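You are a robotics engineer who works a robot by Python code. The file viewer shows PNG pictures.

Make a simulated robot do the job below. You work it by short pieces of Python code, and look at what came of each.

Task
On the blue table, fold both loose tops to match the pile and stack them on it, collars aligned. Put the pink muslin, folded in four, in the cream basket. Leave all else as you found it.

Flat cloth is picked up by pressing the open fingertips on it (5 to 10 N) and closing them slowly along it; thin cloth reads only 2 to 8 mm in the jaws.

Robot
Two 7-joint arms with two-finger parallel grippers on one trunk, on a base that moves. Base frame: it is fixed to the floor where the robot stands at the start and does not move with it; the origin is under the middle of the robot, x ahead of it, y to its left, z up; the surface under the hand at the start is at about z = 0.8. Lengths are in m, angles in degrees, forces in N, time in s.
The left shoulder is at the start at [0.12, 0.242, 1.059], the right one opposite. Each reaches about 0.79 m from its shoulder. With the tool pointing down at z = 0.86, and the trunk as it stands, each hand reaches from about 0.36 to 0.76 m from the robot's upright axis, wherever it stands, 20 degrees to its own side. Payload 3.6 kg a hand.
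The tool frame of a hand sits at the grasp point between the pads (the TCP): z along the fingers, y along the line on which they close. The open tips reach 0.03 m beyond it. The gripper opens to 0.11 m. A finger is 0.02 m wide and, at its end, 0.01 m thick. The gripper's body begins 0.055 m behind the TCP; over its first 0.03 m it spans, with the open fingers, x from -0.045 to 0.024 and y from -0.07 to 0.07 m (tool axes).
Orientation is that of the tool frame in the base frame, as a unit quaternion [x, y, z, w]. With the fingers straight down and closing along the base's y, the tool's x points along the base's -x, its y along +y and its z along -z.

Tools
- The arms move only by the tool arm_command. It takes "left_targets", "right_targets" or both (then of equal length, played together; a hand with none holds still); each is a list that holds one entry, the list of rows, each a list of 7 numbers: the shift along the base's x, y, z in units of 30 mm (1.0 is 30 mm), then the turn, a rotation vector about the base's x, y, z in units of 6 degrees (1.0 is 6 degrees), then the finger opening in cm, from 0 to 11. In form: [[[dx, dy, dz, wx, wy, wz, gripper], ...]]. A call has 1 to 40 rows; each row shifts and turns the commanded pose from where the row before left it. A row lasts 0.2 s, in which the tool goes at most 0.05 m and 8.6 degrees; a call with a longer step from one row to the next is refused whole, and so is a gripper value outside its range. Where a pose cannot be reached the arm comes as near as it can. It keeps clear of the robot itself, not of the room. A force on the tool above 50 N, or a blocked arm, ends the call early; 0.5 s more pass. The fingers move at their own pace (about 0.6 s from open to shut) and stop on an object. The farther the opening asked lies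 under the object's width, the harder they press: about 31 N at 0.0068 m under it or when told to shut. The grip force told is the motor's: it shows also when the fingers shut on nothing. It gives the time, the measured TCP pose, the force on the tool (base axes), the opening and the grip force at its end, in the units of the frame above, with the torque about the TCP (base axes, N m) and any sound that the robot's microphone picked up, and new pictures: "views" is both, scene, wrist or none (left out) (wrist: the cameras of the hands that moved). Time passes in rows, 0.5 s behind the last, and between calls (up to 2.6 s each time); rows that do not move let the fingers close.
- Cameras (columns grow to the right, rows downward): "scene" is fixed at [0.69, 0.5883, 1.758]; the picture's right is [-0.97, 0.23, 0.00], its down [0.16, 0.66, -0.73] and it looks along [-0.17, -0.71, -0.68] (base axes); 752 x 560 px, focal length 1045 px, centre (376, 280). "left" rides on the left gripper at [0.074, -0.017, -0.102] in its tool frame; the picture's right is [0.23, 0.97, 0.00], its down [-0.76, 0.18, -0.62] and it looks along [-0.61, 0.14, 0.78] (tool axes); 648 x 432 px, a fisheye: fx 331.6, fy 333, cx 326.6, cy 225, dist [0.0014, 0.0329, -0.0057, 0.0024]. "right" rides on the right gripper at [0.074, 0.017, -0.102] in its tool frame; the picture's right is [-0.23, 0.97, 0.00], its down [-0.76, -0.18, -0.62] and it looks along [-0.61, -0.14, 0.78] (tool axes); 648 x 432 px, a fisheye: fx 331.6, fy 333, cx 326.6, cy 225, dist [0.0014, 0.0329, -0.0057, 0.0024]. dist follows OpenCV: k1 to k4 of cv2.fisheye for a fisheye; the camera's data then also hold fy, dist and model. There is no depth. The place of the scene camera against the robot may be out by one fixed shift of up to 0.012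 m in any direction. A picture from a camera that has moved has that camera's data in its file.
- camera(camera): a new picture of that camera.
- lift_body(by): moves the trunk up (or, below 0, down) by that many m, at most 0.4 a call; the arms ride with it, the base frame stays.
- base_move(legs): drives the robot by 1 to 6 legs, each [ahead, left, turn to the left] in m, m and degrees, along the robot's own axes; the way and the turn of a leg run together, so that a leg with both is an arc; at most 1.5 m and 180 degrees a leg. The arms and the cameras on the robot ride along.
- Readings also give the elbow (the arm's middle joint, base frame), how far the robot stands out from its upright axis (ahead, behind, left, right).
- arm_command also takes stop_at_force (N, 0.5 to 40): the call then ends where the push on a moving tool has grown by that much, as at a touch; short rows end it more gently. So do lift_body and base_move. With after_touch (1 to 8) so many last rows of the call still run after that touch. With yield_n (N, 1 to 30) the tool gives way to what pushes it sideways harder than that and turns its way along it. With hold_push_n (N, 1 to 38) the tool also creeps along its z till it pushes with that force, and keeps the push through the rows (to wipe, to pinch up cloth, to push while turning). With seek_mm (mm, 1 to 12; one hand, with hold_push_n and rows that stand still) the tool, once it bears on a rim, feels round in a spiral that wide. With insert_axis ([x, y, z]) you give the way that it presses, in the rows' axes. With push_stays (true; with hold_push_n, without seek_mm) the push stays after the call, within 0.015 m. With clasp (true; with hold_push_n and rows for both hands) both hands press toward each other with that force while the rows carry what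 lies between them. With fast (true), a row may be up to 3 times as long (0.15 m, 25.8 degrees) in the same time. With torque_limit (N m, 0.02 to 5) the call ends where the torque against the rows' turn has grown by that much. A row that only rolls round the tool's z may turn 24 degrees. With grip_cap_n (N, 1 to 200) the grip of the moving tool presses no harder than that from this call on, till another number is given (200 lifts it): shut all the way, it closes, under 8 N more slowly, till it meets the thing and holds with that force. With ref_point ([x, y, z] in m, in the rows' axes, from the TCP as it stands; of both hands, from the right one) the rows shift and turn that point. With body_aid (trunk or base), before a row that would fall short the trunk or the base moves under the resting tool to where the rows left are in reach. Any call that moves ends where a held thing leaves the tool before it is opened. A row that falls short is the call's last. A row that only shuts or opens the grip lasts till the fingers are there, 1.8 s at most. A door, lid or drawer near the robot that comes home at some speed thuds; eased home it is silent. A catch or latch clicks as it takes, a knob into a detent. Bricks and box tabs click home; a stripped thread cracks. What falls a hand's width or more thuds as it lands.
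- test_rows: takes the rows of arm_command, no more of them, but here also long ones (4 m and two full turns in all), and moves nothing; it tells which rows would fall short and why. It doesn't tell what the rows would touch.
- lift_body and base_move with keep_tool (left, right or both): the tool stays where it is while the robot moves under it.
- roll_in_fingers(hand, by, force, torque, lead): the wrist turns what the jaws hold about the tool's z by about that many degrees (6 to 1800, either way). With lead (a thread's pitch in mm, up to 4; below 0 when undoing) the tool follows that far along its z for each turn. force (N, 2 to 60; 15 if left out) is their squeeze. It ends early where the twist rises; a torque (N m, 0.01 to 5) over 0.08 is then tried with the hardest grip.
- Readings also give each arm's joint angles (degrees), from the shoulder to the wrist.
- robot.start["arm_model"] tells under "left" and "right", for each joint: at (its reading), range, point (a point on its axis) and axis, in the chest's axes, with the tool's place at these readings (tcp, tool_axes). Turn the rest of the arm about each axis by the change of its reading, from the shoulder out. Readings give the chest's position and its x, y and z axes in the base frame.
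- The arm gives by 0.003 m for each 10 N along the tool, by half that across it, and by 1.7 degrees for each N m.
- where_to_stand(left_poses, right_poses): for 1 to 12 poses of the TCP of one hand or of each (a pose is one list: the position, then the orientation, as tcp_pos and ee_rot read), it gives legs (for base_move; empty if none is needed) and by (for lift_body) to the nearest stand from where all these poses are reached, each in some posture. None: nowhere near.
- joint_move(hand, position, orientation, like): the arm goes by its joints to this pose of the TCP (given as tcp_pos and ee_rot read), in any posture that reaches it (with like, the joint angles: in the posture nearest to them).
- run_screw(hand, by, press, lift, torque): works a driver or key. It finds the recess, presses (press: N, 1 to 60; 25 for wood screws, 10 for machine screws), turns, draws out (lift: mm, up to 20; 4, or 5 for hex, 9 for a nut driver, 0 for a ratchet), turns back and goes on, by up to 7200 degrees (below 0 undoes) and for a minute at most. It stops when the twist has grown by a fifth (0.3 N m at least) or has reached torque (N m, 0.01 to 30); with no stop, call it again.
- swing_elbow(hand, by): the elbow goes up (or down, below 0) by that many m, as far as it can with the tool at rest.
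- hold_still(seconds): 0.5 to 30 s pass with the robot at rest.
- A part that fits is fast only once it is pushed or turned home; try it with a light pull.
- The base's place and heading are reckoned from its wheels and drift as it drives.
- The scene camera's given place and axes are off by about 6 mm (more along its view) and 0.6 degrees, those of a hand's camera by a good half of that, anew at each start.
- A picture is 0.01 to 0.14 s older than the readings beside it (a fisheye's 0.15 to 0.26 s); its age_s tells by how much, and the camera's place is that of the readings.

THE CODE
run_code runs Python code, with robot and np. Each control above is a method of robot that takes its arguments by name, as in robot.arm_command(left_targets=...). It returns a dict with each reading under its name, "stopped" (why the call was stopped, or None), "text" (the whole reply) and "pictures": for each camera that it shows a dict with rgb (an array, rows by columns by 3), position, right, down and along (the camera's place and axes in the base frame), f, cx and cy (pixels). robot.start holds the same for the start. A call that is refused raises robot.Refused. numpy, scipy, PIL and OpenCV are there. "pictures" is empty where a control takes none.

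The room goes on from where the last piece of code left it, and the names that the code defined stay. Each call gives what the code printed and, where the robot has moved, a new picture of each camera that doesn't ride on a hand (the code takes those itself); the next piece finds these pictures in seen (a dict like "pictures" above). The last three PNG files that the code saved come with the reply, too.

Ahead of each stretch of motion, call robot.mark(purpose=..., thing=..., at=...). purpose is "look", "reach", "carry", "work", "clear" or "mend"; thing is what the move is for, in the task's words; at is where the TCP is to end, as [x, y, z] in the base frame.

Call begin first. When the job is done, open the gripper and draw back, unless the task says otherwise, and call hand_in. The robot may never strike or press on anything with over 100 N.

Request:
begin()

```text
The code runs in /workdir/runs/start0.
time_s: 0.0
left_tcp_pos: [0.4159, -0.0098, 0.9324]
left_ee_rot: [-0.004, 1.0, -0.002, 0.001]
left_force: [0.0, 0.0, 0.0]
left_ft_torque: [0.0, 0.0, 0.0]
left_grip_width: 0.1099
left_finger_force: 0.1
left_joint angles: [120.7, 12.4, -92.2, 109.9, 136.0, -103.8, 129.9]
left_elbow: [0.4209, 0.28, 1.1351]
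right_tcp_pos: [0.329, -0.4653, 1.0583]
right_ee_rot: [0.001, 1.0, 0.001, -0.004]
right_force: [0.0, 0.0, 0.0]
right_ft_torque: [0.0, 0.0, 0.0]
right_grip_width: 0.1099
right_finger_force: 0.0
right_joint angles: [42.0, 140.3, -24.0, 117.6, 163.7, -96.3, 30.3]
right_elbow: [0.042, -0.4501, 1.2789]
trunk travel left (down, up): [-0.177, 0.586]
robot x, y, heading: [-0.0021, -0.003, 0.4]
stands out: [0.49, 0.27, 0.33, 0.54]
chest position: [0.1009, -0.0002, 1.0636]
chest axes: [[0.9602, 0.0001, -0.2792], [0.0, 1.0, 0.0002], [0.2792, -0.0002, 0.9602]]
at 0 s; pictures: scene
```

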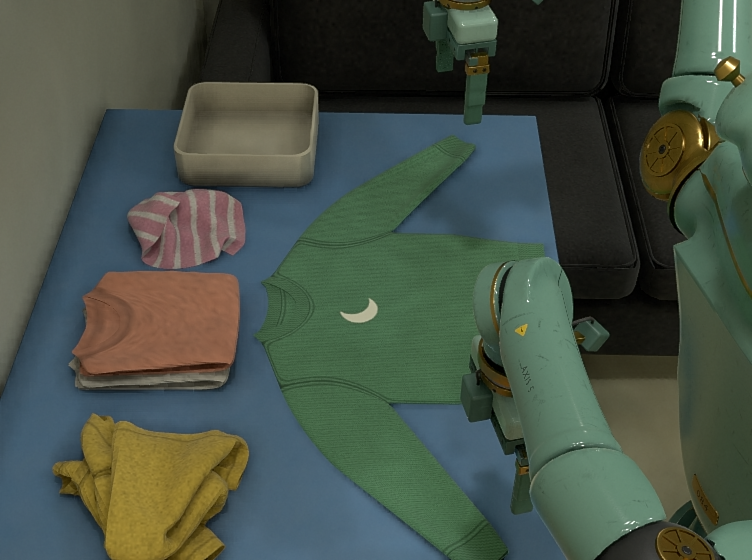

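```python
from PIL import Image
import json
print(robot.start.keys())
for k,v in robot.start.items():
    if k not in('pictures',): print(k, v if k!='text' else '')
P={}
for c in ['scene','left','right']:
    r=robot.camera(camera=c)
    p=r['pictures'][c]
    P[c]=p
    print(c,{k:v for k,v in p.items() if k!='rgb'})
    im=Image.fromarray(p['rgb'])
    im=im.resize((im.width*2,im.height*2),Image.LANCZOS)
    im.save(f'{c}0.png')
```

```text
dict_keys(['stopped', 'text', 'time_s', 'left_tcp_pos', 'left_ee_rot', 'left_force', 'left_ft_torque', 'left_grip_width', 'left_finger_force', 'left_joint angles', 'left_elbow', 'right_tcp_pos', 'right_ee_rot', 'right_force', 'right_ft_torque', 'right_grip_width', 'right_finger_force', 'right_joint angles', 'right_elbow', 'trunk travel left (down, up)', 'robot x, y, heading', 'stands out', 'chest position', 'chest axes', 'pictures', 'arm_model'])
stopped None
text 
time_s 0.0
left_tcp_pos [0.4159, -0.0098, 0.9324]
left_ee_rot [-0.004, 1.0, -0.002, 0.001]
left_force [0.0, 0.0, 0.0]
left_ft_torque [0.0, 0.0, 0.0]
left_grip_width 0.1099
left_finger_force 0.1
left_joint angles [120.7, 12.4, -92.2, 109.9, 136.0, -103.8, 129.9]
left_elbow [0.4209, 0.28, 1.1351]
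right_tcp_pos [0.329, -0.4653, 1.0583]
right_ee_rot [0.001, 1.0, 0.001, -0.004]
right_force [0.0, 0.0, 0.0]
right_ft_torque [0.0, 0.0, 0.0]
right_grip_width 0.1099
right_finger_force 0.0
right_joint angles [42.0, 140.3, -24.0, 117.6, 163.7, -96.3, 30.3]
right_elbow [0.042, -0.4501, 1.2789]
trunk travel left (down, up) [-0.177, 0.586]
robot x, y, heading [-0.0021, -0.003, 0.4]
stands out [0.49, 0.27, 0.33, 0.54]
chest position [0.1009, -0.0002, 1.0636]
chest axes [[0.9602, 0.0001, -0.2792], [0.0, 1.0, 0.0002], [0.2792, -0.0002, 0.9602]]
arm_model {'left': {'at': [120.66, 12.4, -92.17, 109.92, 136.02, -103.82, 129.89], 'range': [[-66.0, 170.0], [-23.0, 147.0], [-147.0, 147.0], [2.0, 144.0], [-164.0, 164.0], [-164.0, 164.0], [-172.0, 172.0]], 'point': [[0.0194, 0.1739, 0.0001], [0.0194, 0.2419, 0.0001], [0.098, 0.262, 0.0468], [0.2874, 0.2805, 0.1579], [0.3037, 0.1853, 0.1634], [0.2852, -0.0087, 0.1443], [0.3007, -0.0089, 0.0915]], 'axis': [[-0.0001, -1.0, 0.0002], [-0.5105, 0.0002, 0.8599], [-0.8399, -0.2148, -0.4985], [0.5031, 0.0367, -0.8634], [0.0945, 0.9908, 0.0972], [-0.7828, 0.5512, 0.289], [-0.2817, 0.0044, 0.9595]], 'slides': [False, False, False, False, False, False, False], 'tcp': [0.3387, -0.0095, -0.038], 'tool_axes': [[-0.9595, -0.0095, -0.2816], [-0.0079, 0.9999, -0.0069], [0.2817, -0.0044, -0.9595]]}, 'right': {'at': [41.98, 140.3, -23.98, 117.6, 163.74, -96.25, 30.31], 'range': [[-66.0, 170.0], [-23.0, 147.0], [-147.0, 147.0], [2.0, 144.0], [-164.0, 164.0], [-164.0, 164.0], [-172.0, 172.0]], 'point': [[0.0194, -0.1735, 0.0002], [0.0193, -0.2415, 0.0002], [-0.0288, -0.3013, 0.0537], [-0.1165, -0.4499, 0.1908], [-0.0266, -0.4689, 0.221], [0.1681, -0.4652, 0.2418], [0.1831, -0.4651, 0.1888]], 'axis': [[-0.0001, -1.0, 0.0002], [-0.743, -0.0001, -0.6693], [-0.5149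, -0.6387, 0.5718], [-0.0886, 0.7031, 0.7055], [0.9942, 0.0189, 0.106], [0.5561, -0.7474, -0.3636], [0.2721, 0.0014, -0.9623]], 'slides': [False, False, False, False, False, False, False], 'tcp': [0.2198, -0.4649, 0.0589], 'tool_axes': [[-0.9623, 0.0013, -0.2721], [0.0008, 1.0, 0.0017], [0.2721, 0.0014, -0.9623]]}}
scene {'position': array([0.69  , 0.5883, 1.758 ]), 'right': array([-0.9727,  0.232 ,  0.    ]), 'down': array([ 0.1583,  0.6636, -0.7312]), 'along': array([-0.1696, -0.7112, -0.6822]), 'f': 1045.0, 'cx': 376.0, 'cy': 280.0, 'age_s': 0.082}
left {'position': array([ 0.3422, -0.0285,  1.0332]), 'right': array([-0.2365,  0.9716, -0.0052]), 'down': array([0.7582, 0.1879, 0.6244]), 'along': array([ 0.6077,  0.1437, -0.7811]), 'f': 331.6, 'cx': 326.6, 'cy': 225.0, 'fy': 333.0, 'dist': array([ 0.0014,  0.0329, -0.0057,  0.0024]), 'model': 'fisheye', 'age_s': 0.233}
right {'position': array([ 0.2561, -0.4494,  1.1607]), 'right': array([ 2.281e-01,  9.737e-01, -3.000e-04]), 'down': array([ 0.7659, -0.1793,  0.6176]), 'along': array([ 0.6012, -0.1412, -0.7866]), 'f': 331.6, 'cx': 326.6, 'cy': 225.0, 'fy': 333.0, 'dist': array([ 0.0014,  0.0329, -0.0057,  0.0024]), 'model': 'fisheye', 'age_s': 0.231}
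at 0 s; pictures: scene0.png, left0.png, right0.png
```

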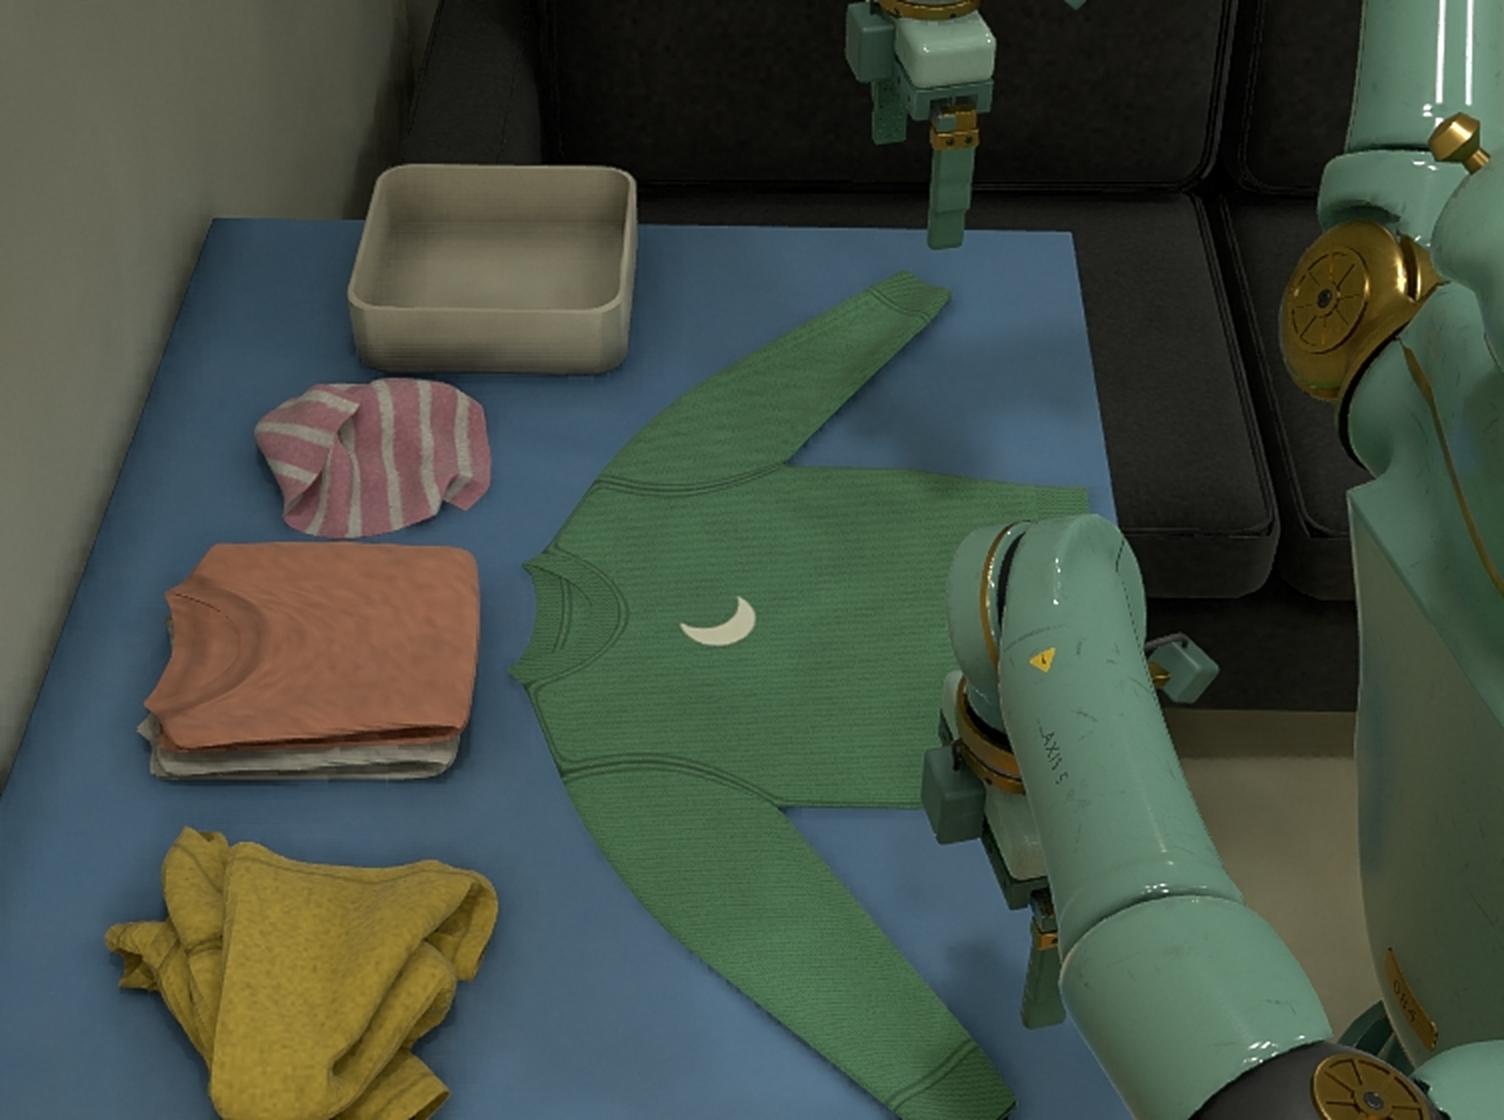

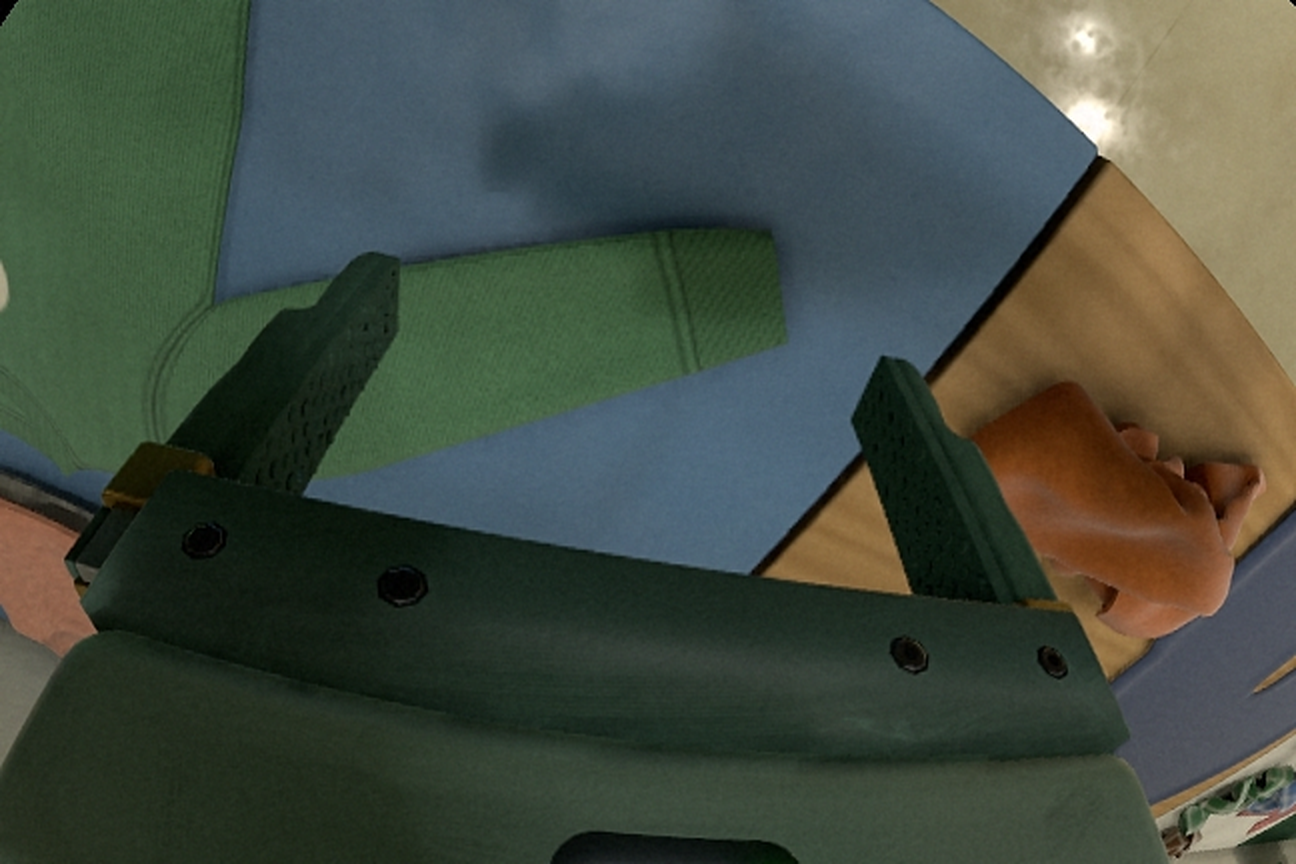

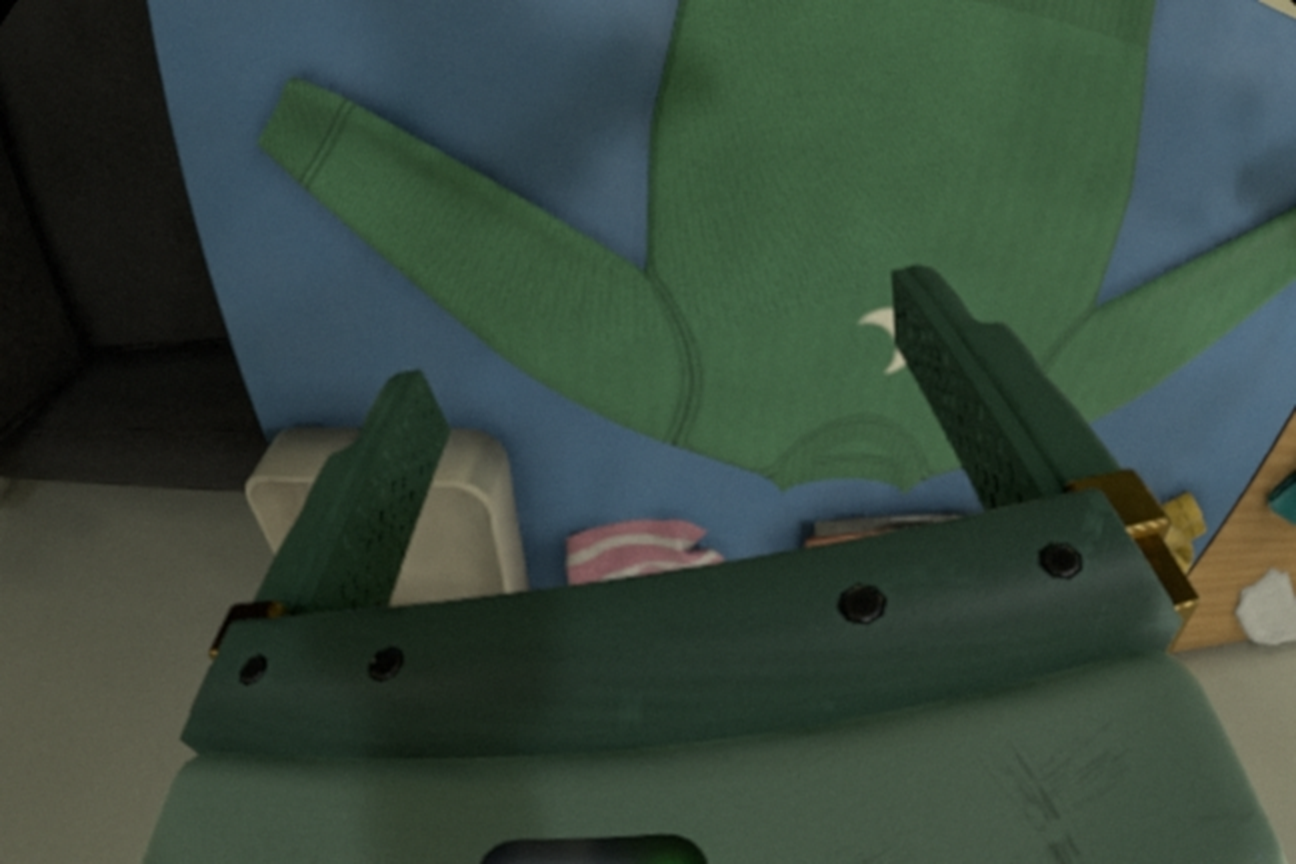

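```python
import cv2
from PIL import Image, ImageDraw
from scipy.spatial.transform import Rotation as Rot
def proj(p, X):
    X=np.asarray(X,float)
    d=X-np.asarray(p['position'])
    x=d@np.asarray(p['right']); y=d@np.asarray(p['down']); z=d@np.asarray(p['along'])
    if 'dist' in p:
        r=np.hypot(x,y); th=np.arctan2(r,z); k=p['dist']
        td=th*(1+k[0]*th**2+k[1]*th**4+k[2]*th**6+k[3]*th**8)
        s=td/np.maximum(r,1e-9)
        u=p['f']*x*s+p['cx']; v=p['fy']*y*s+p['cy']
        u=np.where(th>1.3,-1e4,u)
    else:
        u=p['f']*x/z+p['cx']; v=p['f']*y/z+p['cy']
    return np.stack([u,v],-1)
def ray(p,u,v):
    if 'dist' in p:
        a=(u-p['cx'])/p['f']; b=(v-p['cy'])/p['fy']; td=np.hypot(a,b); th=td; k=p['dist']
        for _ in range(30):
            th=td/(1+k[0]*th**2+k[1]*th**4+k[2]*th**6+k[3]*th**8)
        s=np.sin(th)/max(td,1e-9)
        d=a*s*np.asarray(p['right'])+b*s*np.asarray(p['down'])+np.cos(th)*np.asarray(p['along'])
    else:
        d=(u-p['cx'])/p['f']*np.asarray(p['right'])+(v-p['cy'])/p['f']*np.asarray(p['down'])+np.asarray(p['along'])
    return d/np.linalg.norm(d)
def back(p,u,v,z=0.8):
    d=ray(p,u,v); o=np.asarray(p['position'])
    return o+d*(z-o[2])/d[2]
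def tri(obs):
    A=np.zeros((3,3));b=np.zeros(3)
    for p,u,v in obs:
        d=ray(p,u,v);M=np.eye(3)-np.outer(d,d);A+=M;b+=M@np.asarray(p['position'])
    X=np.linalg.solve(A,b)
    return X,[np.round(proj(p,X)-[u,v],1) for p,u,v in obs]
def top(p,name,z=0.8,xr=(0.25,1.15),yr=(-0.95,0.3),s=1100,grid=0.05,marks=None):
    # up = +x, left = +y
    H=int((xr[1]-xr[0])*s);W=int((yr[1]-yr[0])*s)
    xs=xr[1]-(np.arange(H)+.5)/s; ys=yr[1]-(np.arange(W)+.5)/s
    X=np.stack([np.repeat(xs[:,None],W,1),np.repeat(ys[None],H,0),np.full((H,W),z)],-1)
    uv=proj(p,X).astype(np.float32)
    im=cv2.remap(p['rgb'],uv[...,0],uv[...,1],cv2.INTER_CUBIC)
    im=np.clip(255*(im/255.)**0.8,0,255).astype(np.uint8)
    I=Image.fromarray(im);D=ImageDraw.Draw(I,'RGBA')
    if grid:
        for x in np.arange(np.ceil(xr[0]/grid)*grid,xr[1],grid):
            D.line([(0,(xr[1]-x)*s),(W,(xr[1]-x)*s)],fill=(255,255,255,50));D.text((2,(xr[1]-x)*s-10),f'{x:.2f}',fill=(255,255,0,255))
        for y in np.arange(np.ceil(yr[0]/grid)*grid,yr[1],grid):
            D.line([((yr[1]-y)*s,0),((yr[1]-y)*s,H)],fill=(255,255,255,50));D.text(((yr[1]-y)*s+2,2),f'{y:.2f}',fill=(255,255,0,255))
    if marks is not None:
        for m in marks:
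            a=(yr[1]-m[1])*s;b=(xr[1]-m[0])*s
            D.ellipse([a-3,b-3,a+3,b+3],fill=(255,0,0,255))
    if name: I.save(name)
    return I
top(P['scene'],'t_scene.png')
top(P['left'],'t_left.png',xr=(0.2,1.1),yr=(-0.6,0.65))
top(P['right'],'t_right.png')
# triangulate some points
S,L,R=P['scene'],P['left'],P['right']
print(tri([(S,475,146),(R,148,39.5)]))
print(tri([(S,451.5,136),(R,130,72)]))
print(tri([(S,393,232),(R,323.5,134)]))
print(tri([(S,392,403.5),(R,549,153),(L,107,151)]))
print(tri([(S,262,283),(R,392,245)]))
print(tri([(S,255,336),(R,452.5,245.5)]))
```

```text
(array([ 0.23785888, -0.63838736,  0.82294208]), [array([3.2, 1.1]), array([-0.8,  4.8])])
(array([ 0.26194959, -0.68146919,  0.81459148]), [array([3.1, 1.7]), array([-1.2,  4.7])])
(array([ 0.40339691, -0.48963218,  0.80587774]), [array([3.5, 2. ]), array([-1.6,  4.6])])
(array([ 0.4827501 , -0.19088951,  0.8041645 ]), [array([1.5, 0.9]), array([-0.1,  3.6]), array([ 0.3, -3.7])])
(array([ 0.59784379, -0.43245837,  0.7998738 ]), [array([3.8, 3.5]), array([-1.9,  4.2])])
(array([ 0.62159852, -0.33800376,  0.80012998]), [array([3.9, 3.1]), array([-1.7,  3.7])])
at 0 s; pictures: t_scene.png, t_left.png, t_right.png
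```

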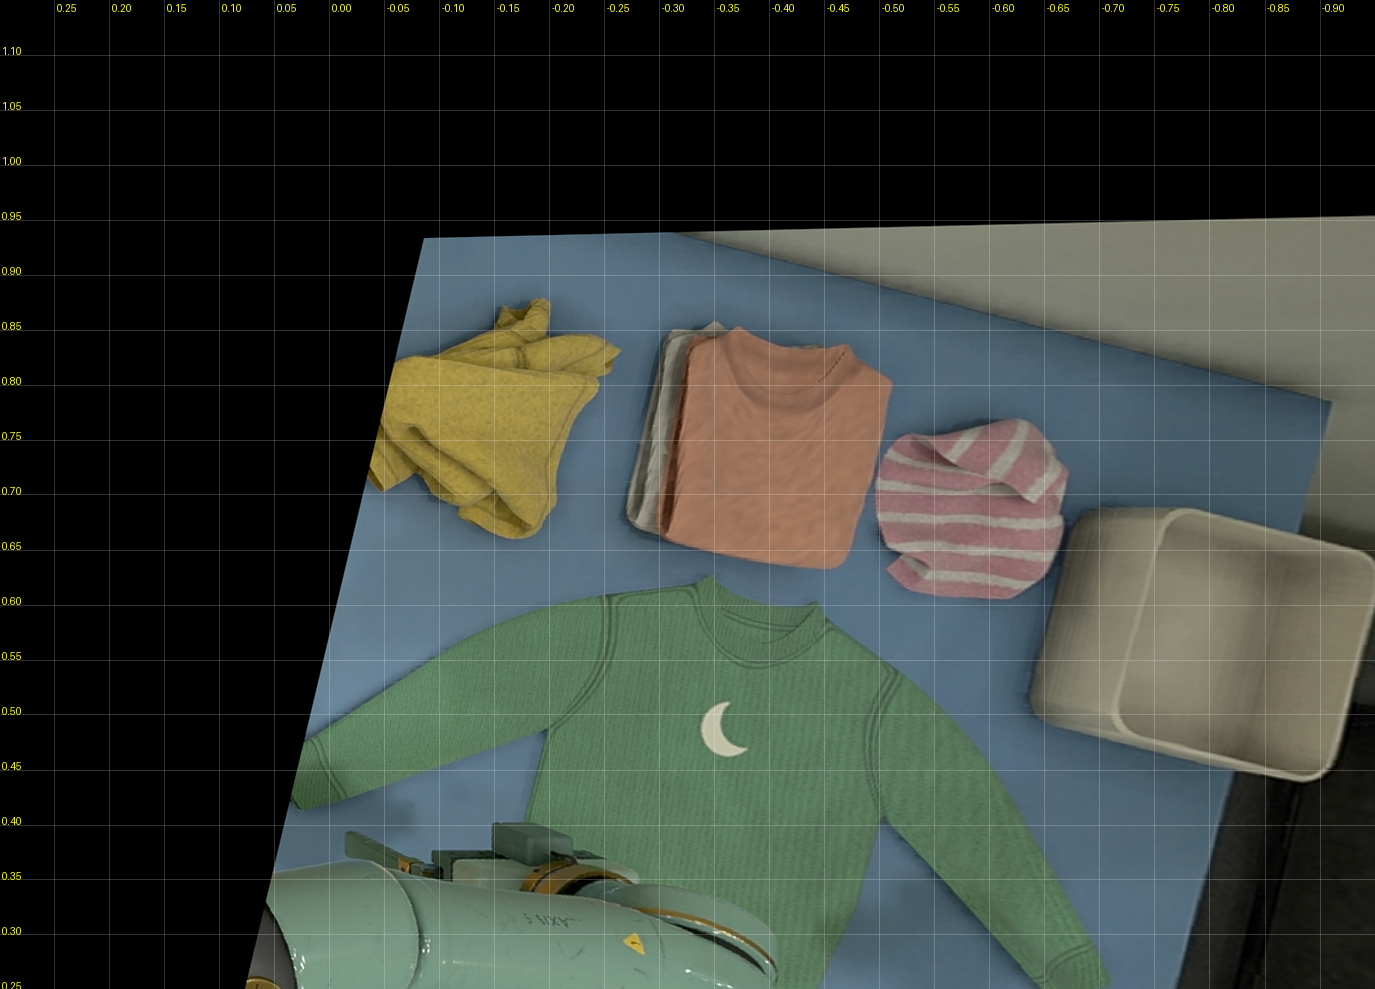

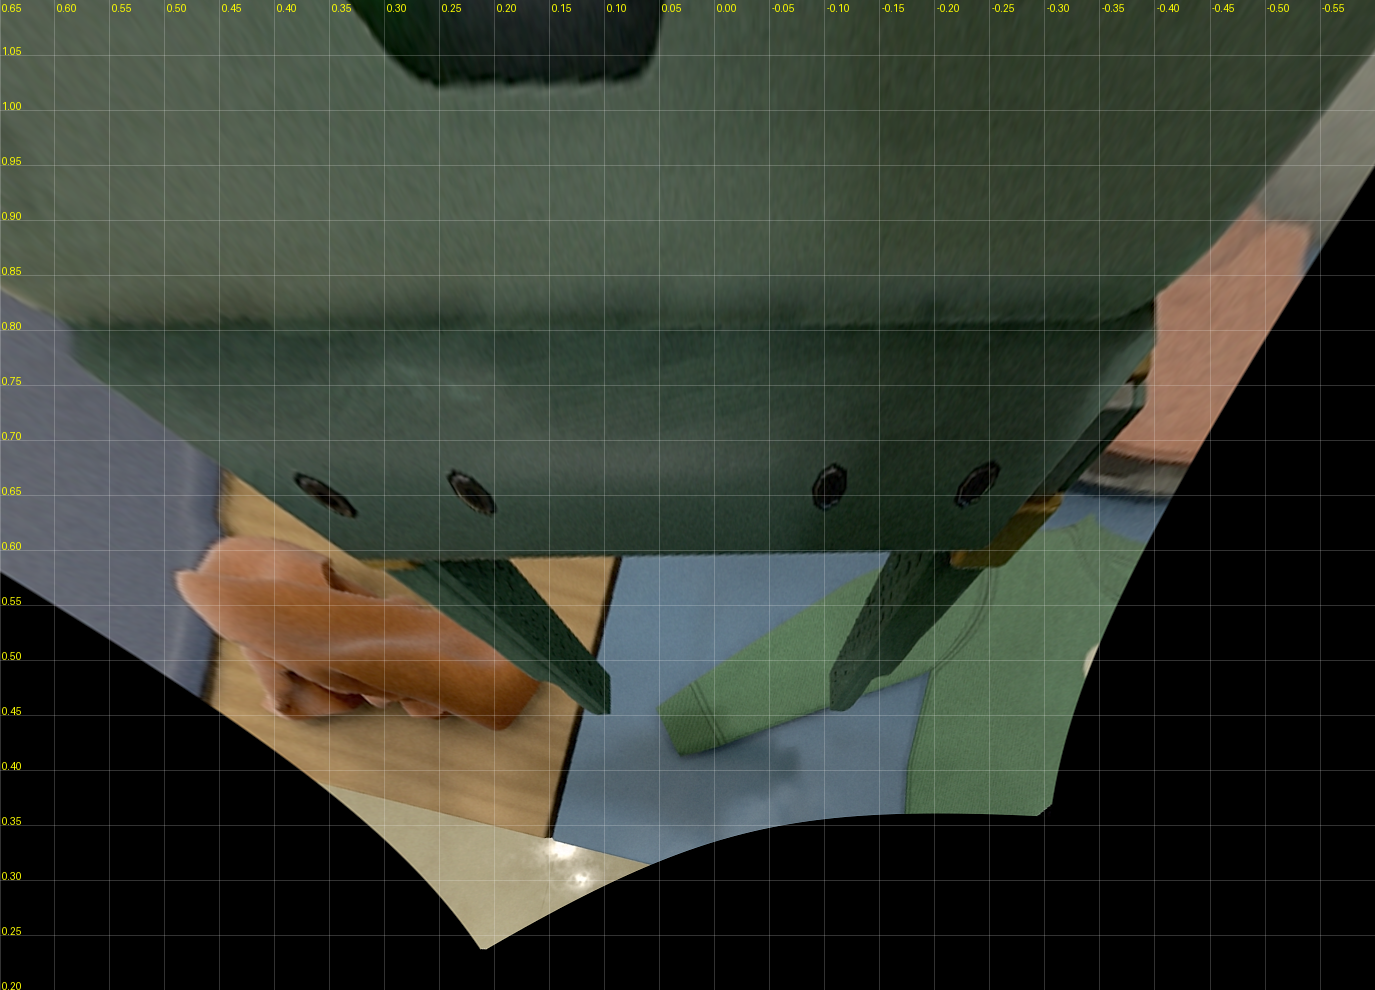

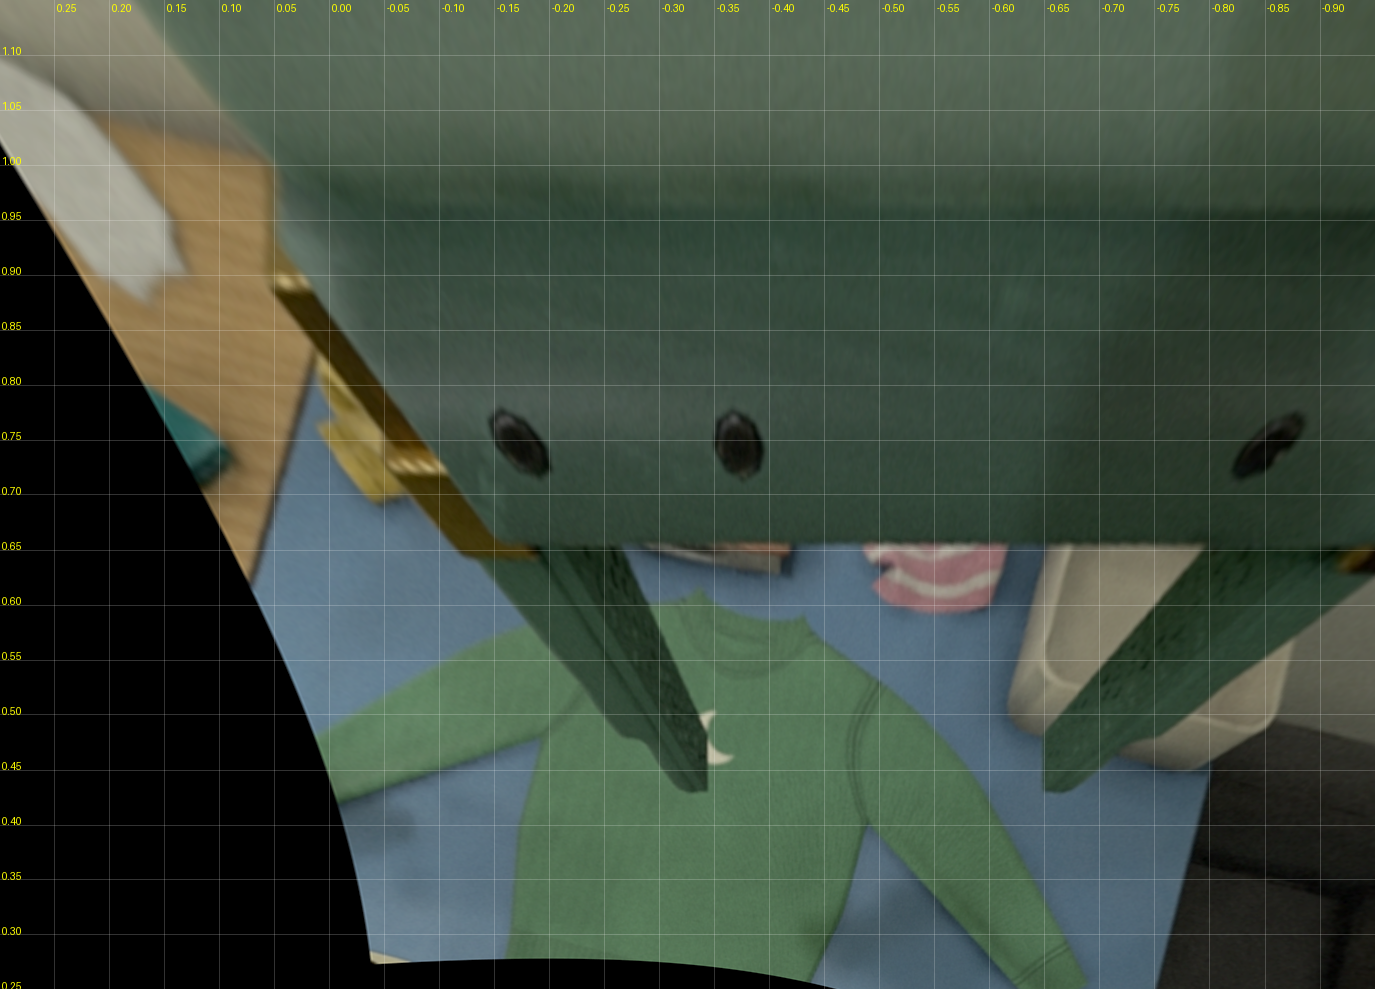

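```python
for nm,(p,u,v) in dict(fl=(L,549,77),back_right=(S,106.5,109),front_right=(S,536,116),front_a=(S,557,257),back_a=(S,0,397),Ledge=(L,376,287),Lfront=(L,466,0)).items():
    print(nm,np.round(back(p,u,v),4))
ang=np.radians(-13.4)
U=np.array([np.cos(ang),np.sin(ang),0]);V=np.array([-np.sin(ang),np.cos(ang),0]);Zv=np.array([0,0,1.])
TM=np.stack([U,V,Zv],1)
O=np.array([0.337,0.148,0])-0.475*V   # middle of the table's front edge
def W(t): return O+np.asarray(t,float)@TM.T
def T(w): return (np.asarray(w,float)-O)@TM
def tb(p,u,v,z=0.8): return np.round(T(back(p,u,v,z)),4)
def topT(p,name,z=0.8,ur=(-0.08,0.72),vr=(-0.55,0.55),s=1300,grid=0.05,marks=None,g=0.8):
    H=int((ur[1]-ur[0])*s);Wd=int((vr[1]-vr[0])*s)
    xs=ur[1]-(np.arange(H)+.5)/s; ys=vr[1]-(np.arange(Wd)+.5)/s
    X=W(np.stack([np.repeat(xs[:,None],Wd,1),np.repeat(ys[None],H,0),np.full((H,Wd),z)],-1))
    uv=proj(p,X).astype(np.float32)
    im=cv2.remap(p['rgb'],uv[...,0],uv[...,1],cv2.INTER_CUBIC)
    im=np.clip(255*(im/255.)**g,0,255).astype(np.uint8)
    I=Image.fromarray(im);D=ImageDraw.Draw(I,'RGBA')
    if grid:
        for x in np.arange(np.ceil(ur[0]/grid)*grid,ur[1],grid):
            D.line([(0,(ur[1]-x)*s),(Wd,(ur[1]-x)*s)],fill=(255,255,255,45));D.text((2,(ur[1]-x)*s-10),f'{x:.2f}',fill=(255,255,0,255))
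        for y in np.arange(np.ceil(vr[0]/grid)*grid,vr[1],grid):
            D.line([((vr[1]-y)*s,0),((vr[1]-y)*s,H)],fill=(255,255,255,45));D.text(((vr[1]-y)*s+2,2),f'{y:.2f}',fill=(255,255,0,255))
    if marks is not None:
        for m in marks:
            a=(vr[1]-m[1])*s;b=(ur[1]-m[0])*s
            D.ellipse([a-3,b-3,a+3,b+3],fill=(255,0,0,255))
    if name: I.save(name)
    return I
def crop(p,box,name,k=4,g=0.8):
    im=np.clip(255*(p['rgb']/255.)**g,0,255).astype(np.uint8)
    I=Image.fromarray(im).crop(box);I=I.resize((I.width*k,I.height*k),Image.BICUBIC);I.save(name);return I
topT(S,'t_scene.png')
crop(S,(30,170,290,560),'c1.png',4)
crop(S,(500,150,752,560),'c2.png',3,g=0.6)
print('robot in table frame',T([0,0,0]))
def Rt(yaw=0,pitch=0,roll=0):
    # tool orientation in base frame; table axes. pitch>0: fingers lean ahead (+u); roll>0: fingers lean left; yaw about z
    R0=Rot.from_matrix(np.diag([-1.,1,-1]))
    return Rot.from_matrix(TM)*Rot.from_euler('x',roll,degrees=True)*Rot.from_euler('y',-pitch,degrees=True)*Rot.from_euler('z',yaw,degrees=True)*R0
def pose(t,**k): return list(map(float,W(t)))+list(map(float,Rt(**k).as_quat()))
for u in [0.4,0.5,0.55,0.6,0.65,0.7]:
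  for pit in [0,45]:
    r=robot.where_to_stand(left_poses=[pose([u,0.12,0.87],pitch=pit)],right_poses=[pose([u,-0.03,0.87],pitch=pit)])
    print(u,pit,r['text'])
```

```text
fl [0.3382 0.1485 0.8   ]
back_right [ 0.7843 -0.9097  0.8   ]
front_right [ 0.1103 -0.7282  0.8   ]
front_a [ 0.1988 -0.3978  0.8   ]
back_a [ 0.9384 -0.3149  0.8   ]
Ledge [0.5938 0.0864 0.8   ]
Lfront [0.3135 0.0598 0.8   ]
robot in table frame [-0.29352678  0.25293013  0.        ]
0.4 0 legs: [[0.15, -0.225, 0.0], [0.0, 0.0, -15.0]]
by: 0.1
0.4 45 legs: [[0.075, -0.075, 0.0], [0.0, 0.0, -15.0]]
by: 0.0
0.5 0 legs: [[0.15, -0.225, 0.0], [0.0, 0.0, -15.0]]
by: 0.1
0.5 45 legs: [[0.15, -0.225, 0.0], [0.0, 0.0, -15.0]]
by: 0.1
0.55 0 legs: None
by: None
0.55 45 legs: [[0.15, -0.225, 0.0], [0.0, 0.0, -15.0]]
by: 0.1
0.6 0 legs: None
by: None
0.6 45 legs: [[0.15, -0.225, 0.0], [0.0, 0.0, -15.0]]
by: 0.1
0.65 0 legs: None
by: None
0.65 45 legs: None
by: None
0.7 0 legs: [[1.2, -0.75, 0.0], [0.0, 0.0, -30.0]]
by: 0.1
0.7 45 legs: None
by: None
at 0 s; pictures: scene, t_scene.png, c1.png, c2.png
```

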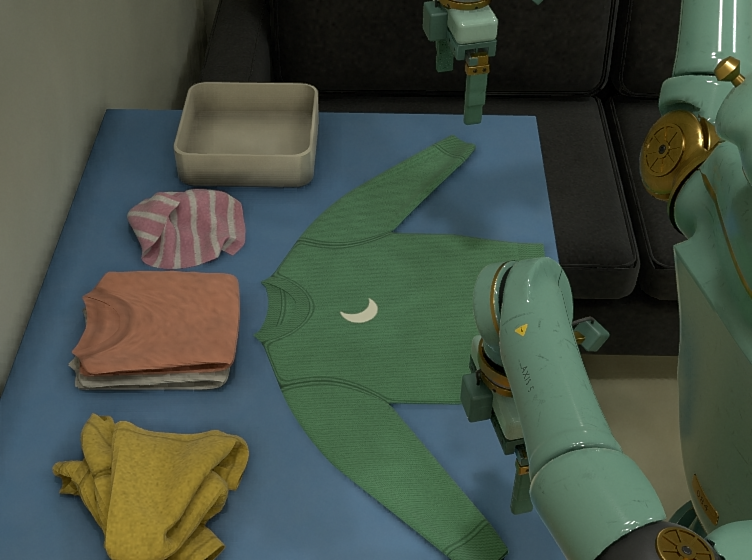

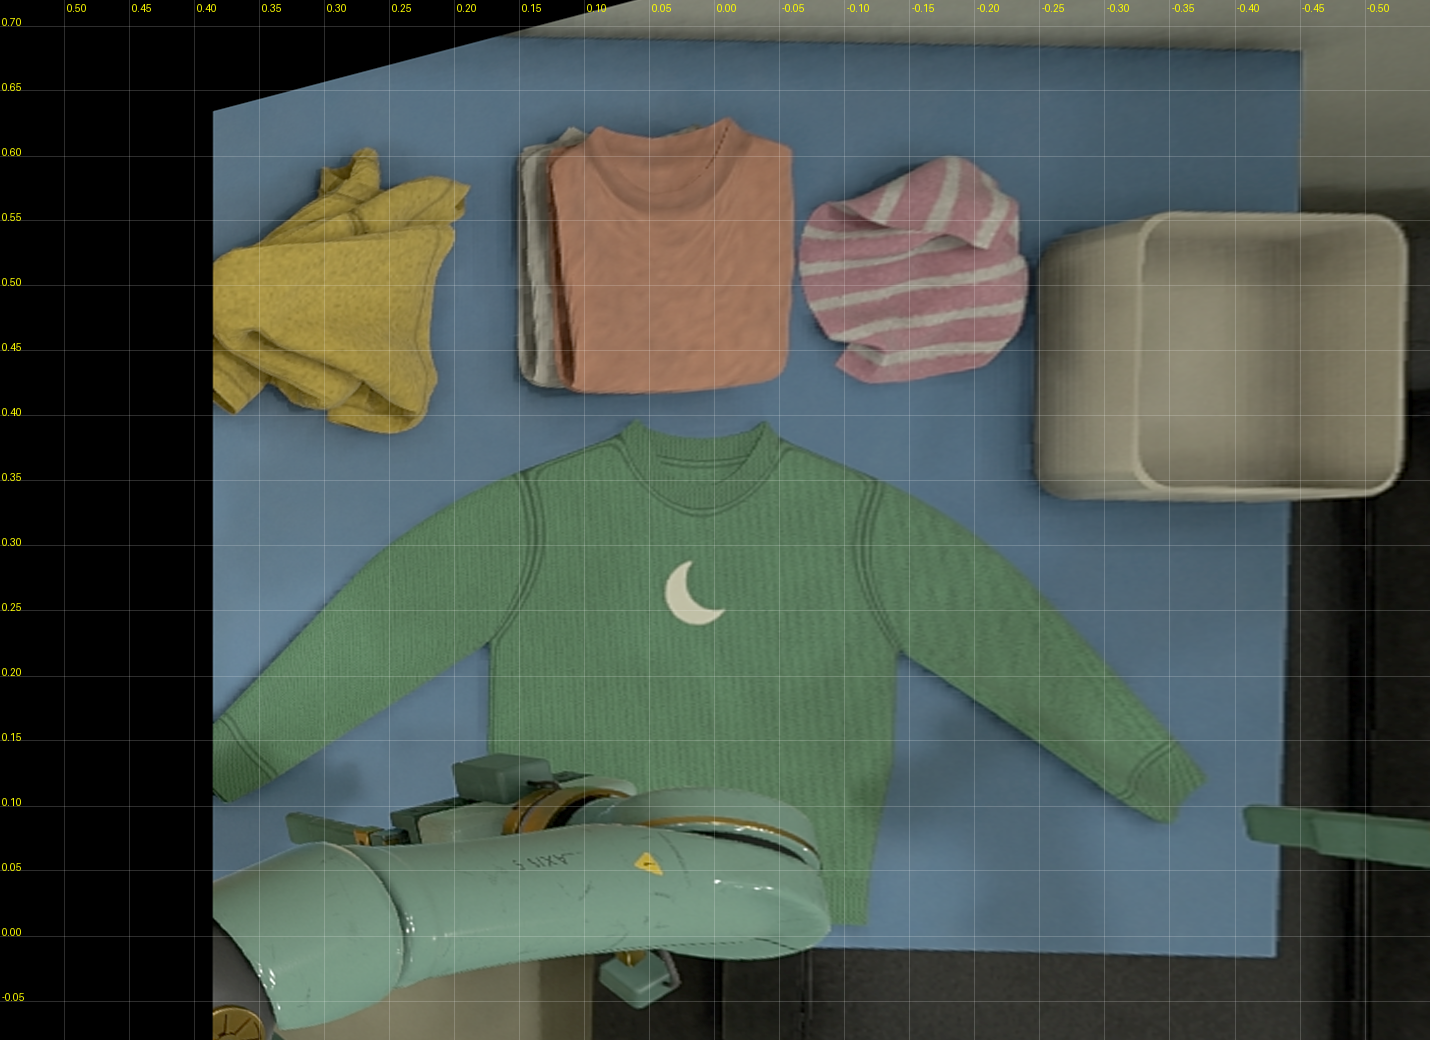

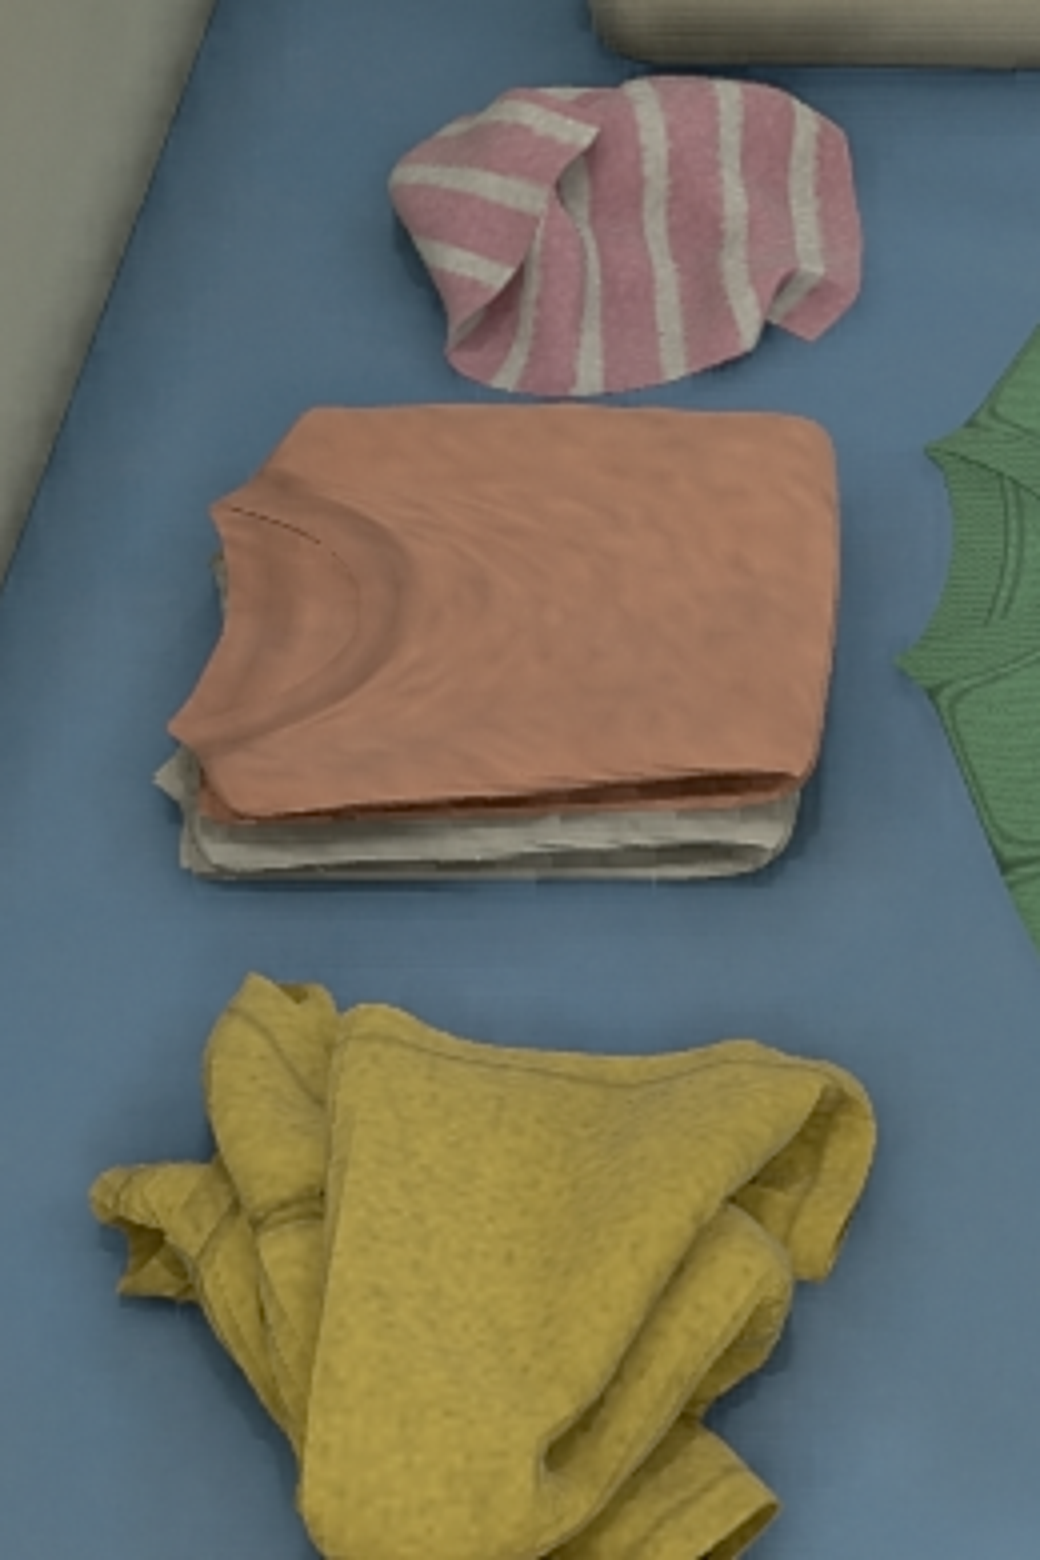

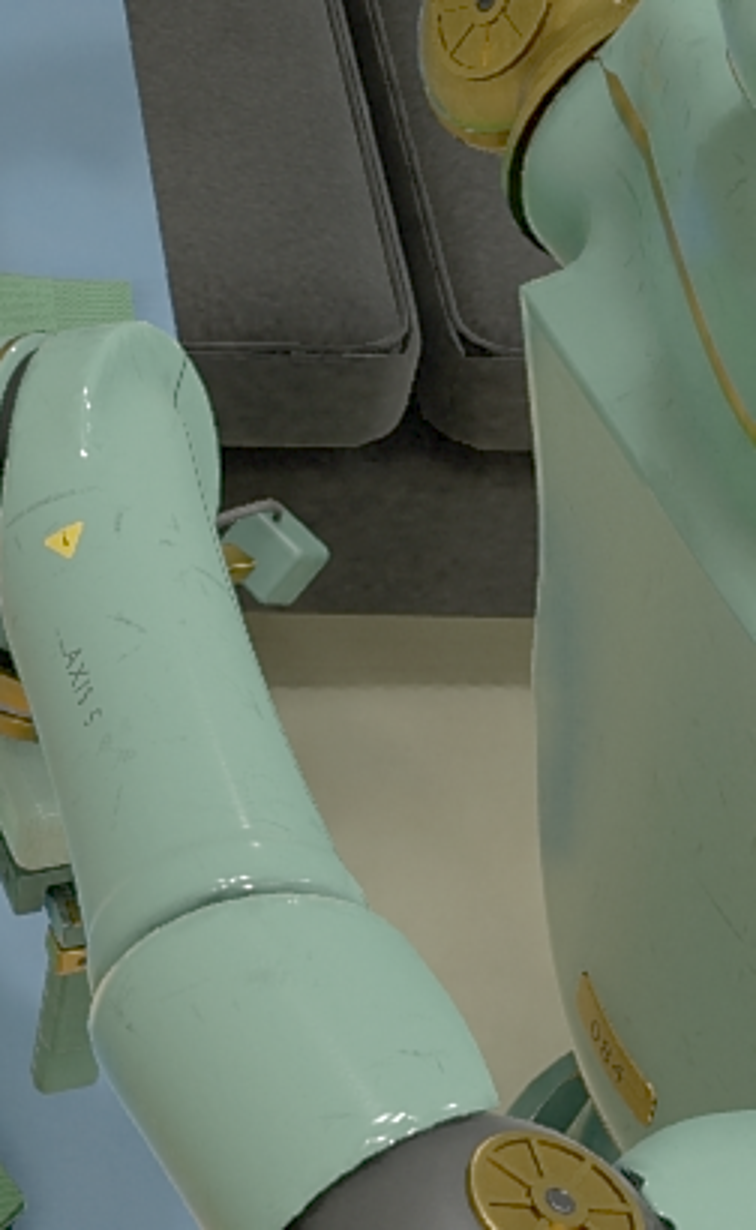

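```python
def stand_T(r):
    lg=r['legs']
    if lg is None: return None
    x,y,h=robot.start['robot x, y, heading'] if 'LAST' not in globals() else LAST['robot x, y, heading']
    for a,l,t in lg:
        c,s=np.cos(np.radians(h)),np.sin(np.radians(h)); x+=a*c-l*s;y+=a*s+l*c;h+=t
    return np.round(T([x,y,0])[:2],3),round(h+13.4,1),r['by']
for yl,yr in [(0,0),(-90,90),(90,-90)]:
  for un,uf,pit in [(0.03,0.38,0),(0.03,0.5,30),(0.03,0.58,45),(0.22,0.59,20),(0.22,0.59,35)]:
    Ls=[pose([un,0.15,0.83],yaw=yl),pose([0.36,0.15,1.22],yaw=yl),pose([0.36,0.15,0.83],yaw=yl),pose([uf,0.13,0.88],yaw=yl,pitch=pit)]
    Rs=[pose([un,-0.12,0.83],yaw=yr),pose([0.36,-0.12,1.22],yaw=yr),pose([0.36,-0.12,0.83],yaw=yr),pose([uf,-0.02,0.88],yaw=yr,pitch=pit)]
    r=robot.where_to_stand(left_poses=Ls,right_poses=Rs)
    print(yl,yr,un,uf,pit,stand_T(r))
print(tb(S,620,356,0),tb(S,620,356,0.1))
```

```text
0 0 0.03 0.38 0 (array([-0.168,  0.049]), -1.2, 0.2)
0 0 0.03 0.5 30 None
0 0 0.03 0.58 45 None
0 0 0.22 0.59 20 None
0 0 0.22 0.59 35 (array([-0.096,  0.067]), -1.2, 0.1)
-90 90 0.03 0.38 0 (array([-0.168,  0.049]), -1.2, 0.2)
-90 90 0.03 0.5 30 None
-90 90 0.03 0.58 45 None
-90 90 0.22 0.59 20 None
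-90 90 0.22 0.59 35 (array([-0.096,  0.067]), -1.2, 0.1)
90 -90 0.03 0.38 0 (array([-0.168,  0.049]), -1.2, 0.2)
90 -90 0.03 0.5 30 None
90 -90 0.03 0.58 45 None
90 -90 0.22 0.59 20 None
90 -90 0.22 0.59 35 (array([-0.096,  0.067]), -1.2, 0.1)
[-0.3172 -0.644   0.    ] [-0.2854 -0.5513  0.1   ]
at 0 s; pictures: scene
```

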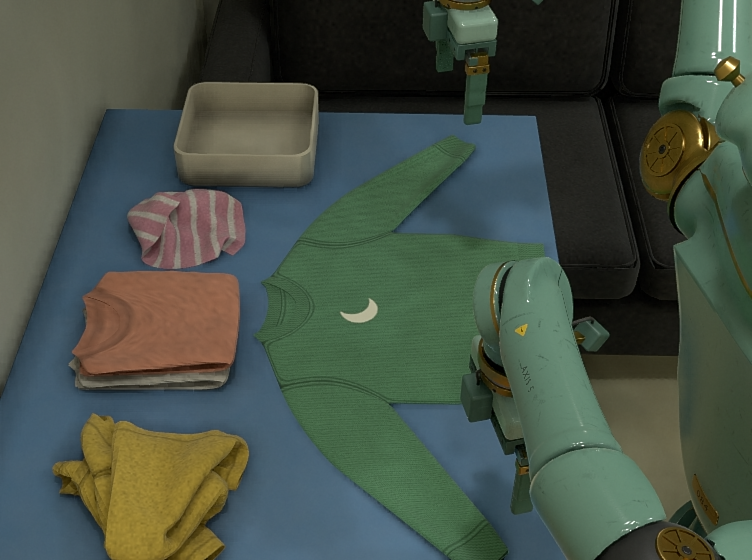

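```python
LAST=robot.start
def cur(h,r=None):
    r=r or LAST
    return np.array(r[h+'_tcp_pos']),Rot.from_quat(r[h+'_ee_rot'])
def longrows(h,poses,g=4.0):
    p,Rr=cur(h);rows=[]
    for q,Rq in poses:
        rows.append([*map(float,(np.asarray(q)-p)/0.03),*map(float,np.degrees((Rq*Rr.inv()).as_rotvec())/6),g]);p=np.asarray(q);Rr=Rq
    return rows
def Rb(yaw=0,pitch=0,roll=0): return Rot.from_matrix(TM).inv()*Rt(yaw,pitch,roll)
for h,sg in [('left',1),('right',-1)]:
  for yaw in [0,-90*sg,90*sg]:
    ps=[([x,sg*0.13,z],Rb(yaw)) for x,z in [(0.5,0.95),(0.66,0.83),(0.7,0.83),(0.66,1.0),(0.66,1.1),(0.62,1.2),(0.55,1.2),(0.5,1.0),(0.36,0.83),(0.32,0.83),(0.28,0.83)]]
    r=robot.test_rows(**{h+'_targets':[longrows(h,ps)]})
    print(h,yaw,r['text'],'\n')
print(r.keys())
```

```text
left 0 left hand would fall short: row 6, 7, 8, 9, 10, 11 (row 6: joint 4, 5, 6 at its end (1 is at the shoulder); short by 0.048 m and 1.0 degrees; the last pose is in reach with the trunk moved by 0.1 m; with body_aid the robot looks for a place from which the rows are in reach) 

left -90 left hand would fall short: row 6, 7, 8, 9, 10, 11 (row 6: joint 4, 5, 6 at its end (1 is at the shoulder); short by 0.049 m and 0.0 degrees; the last pose is in reach with the trunk moved by 0.1 m; with body_aid the robot looks for a place from which the rows are in reach) 

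left 90 left hand would fall short: row 6, 7, 8, 9, 10, 11 (row 6: joint 5, 7 at its end (1 is at the shoulder); short by 0.092 m and 0.0 degrees; the last pose is in reach with the trunk moved by 0.1 m; with body_aid the robot looks for a place from which the rows are in reach) 

right 0 right hand would fall short: row 2, 3, 4, 5, 6, 7, 8, 10, 11 (row 2: joint 2 at its end (1 is at the shoulder); short by 0.17 m and 0.0 degrees; the last pose is in reach with the trunk moved by 0.1 m; with body_aid the robot looks for a place from which the rows are in reach) 

right 90 right hand would fall short: row 2, 3, 4, 5, 6, 7, 8, 10, 11 (row 2: joint 2 at its end (1 is at the shoulder); short by 0.17 m and 0.0 degrees; the last pose is in reach with the trunk moved by 0.1 m; with body_aid the robot looks for a place from which the rows are in reach) 

right -90 right hand would fall short: row 1, 2, 3, 4, 5, 6, 7, 8, 9, 10, 11 (row 1: joint 2, 7 at its end (1 is at the shoulder); short by 0.027 m and 6.0 degrees; the last pose is in reach with the trunk moved by 0.1 m; with body_aid the robot looks for a place from which the rows are in reach) 

dict_keys(['stopped', 'text', 'right hand would fall short', 'pictures'])
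at 0 s; pictures: scene
```

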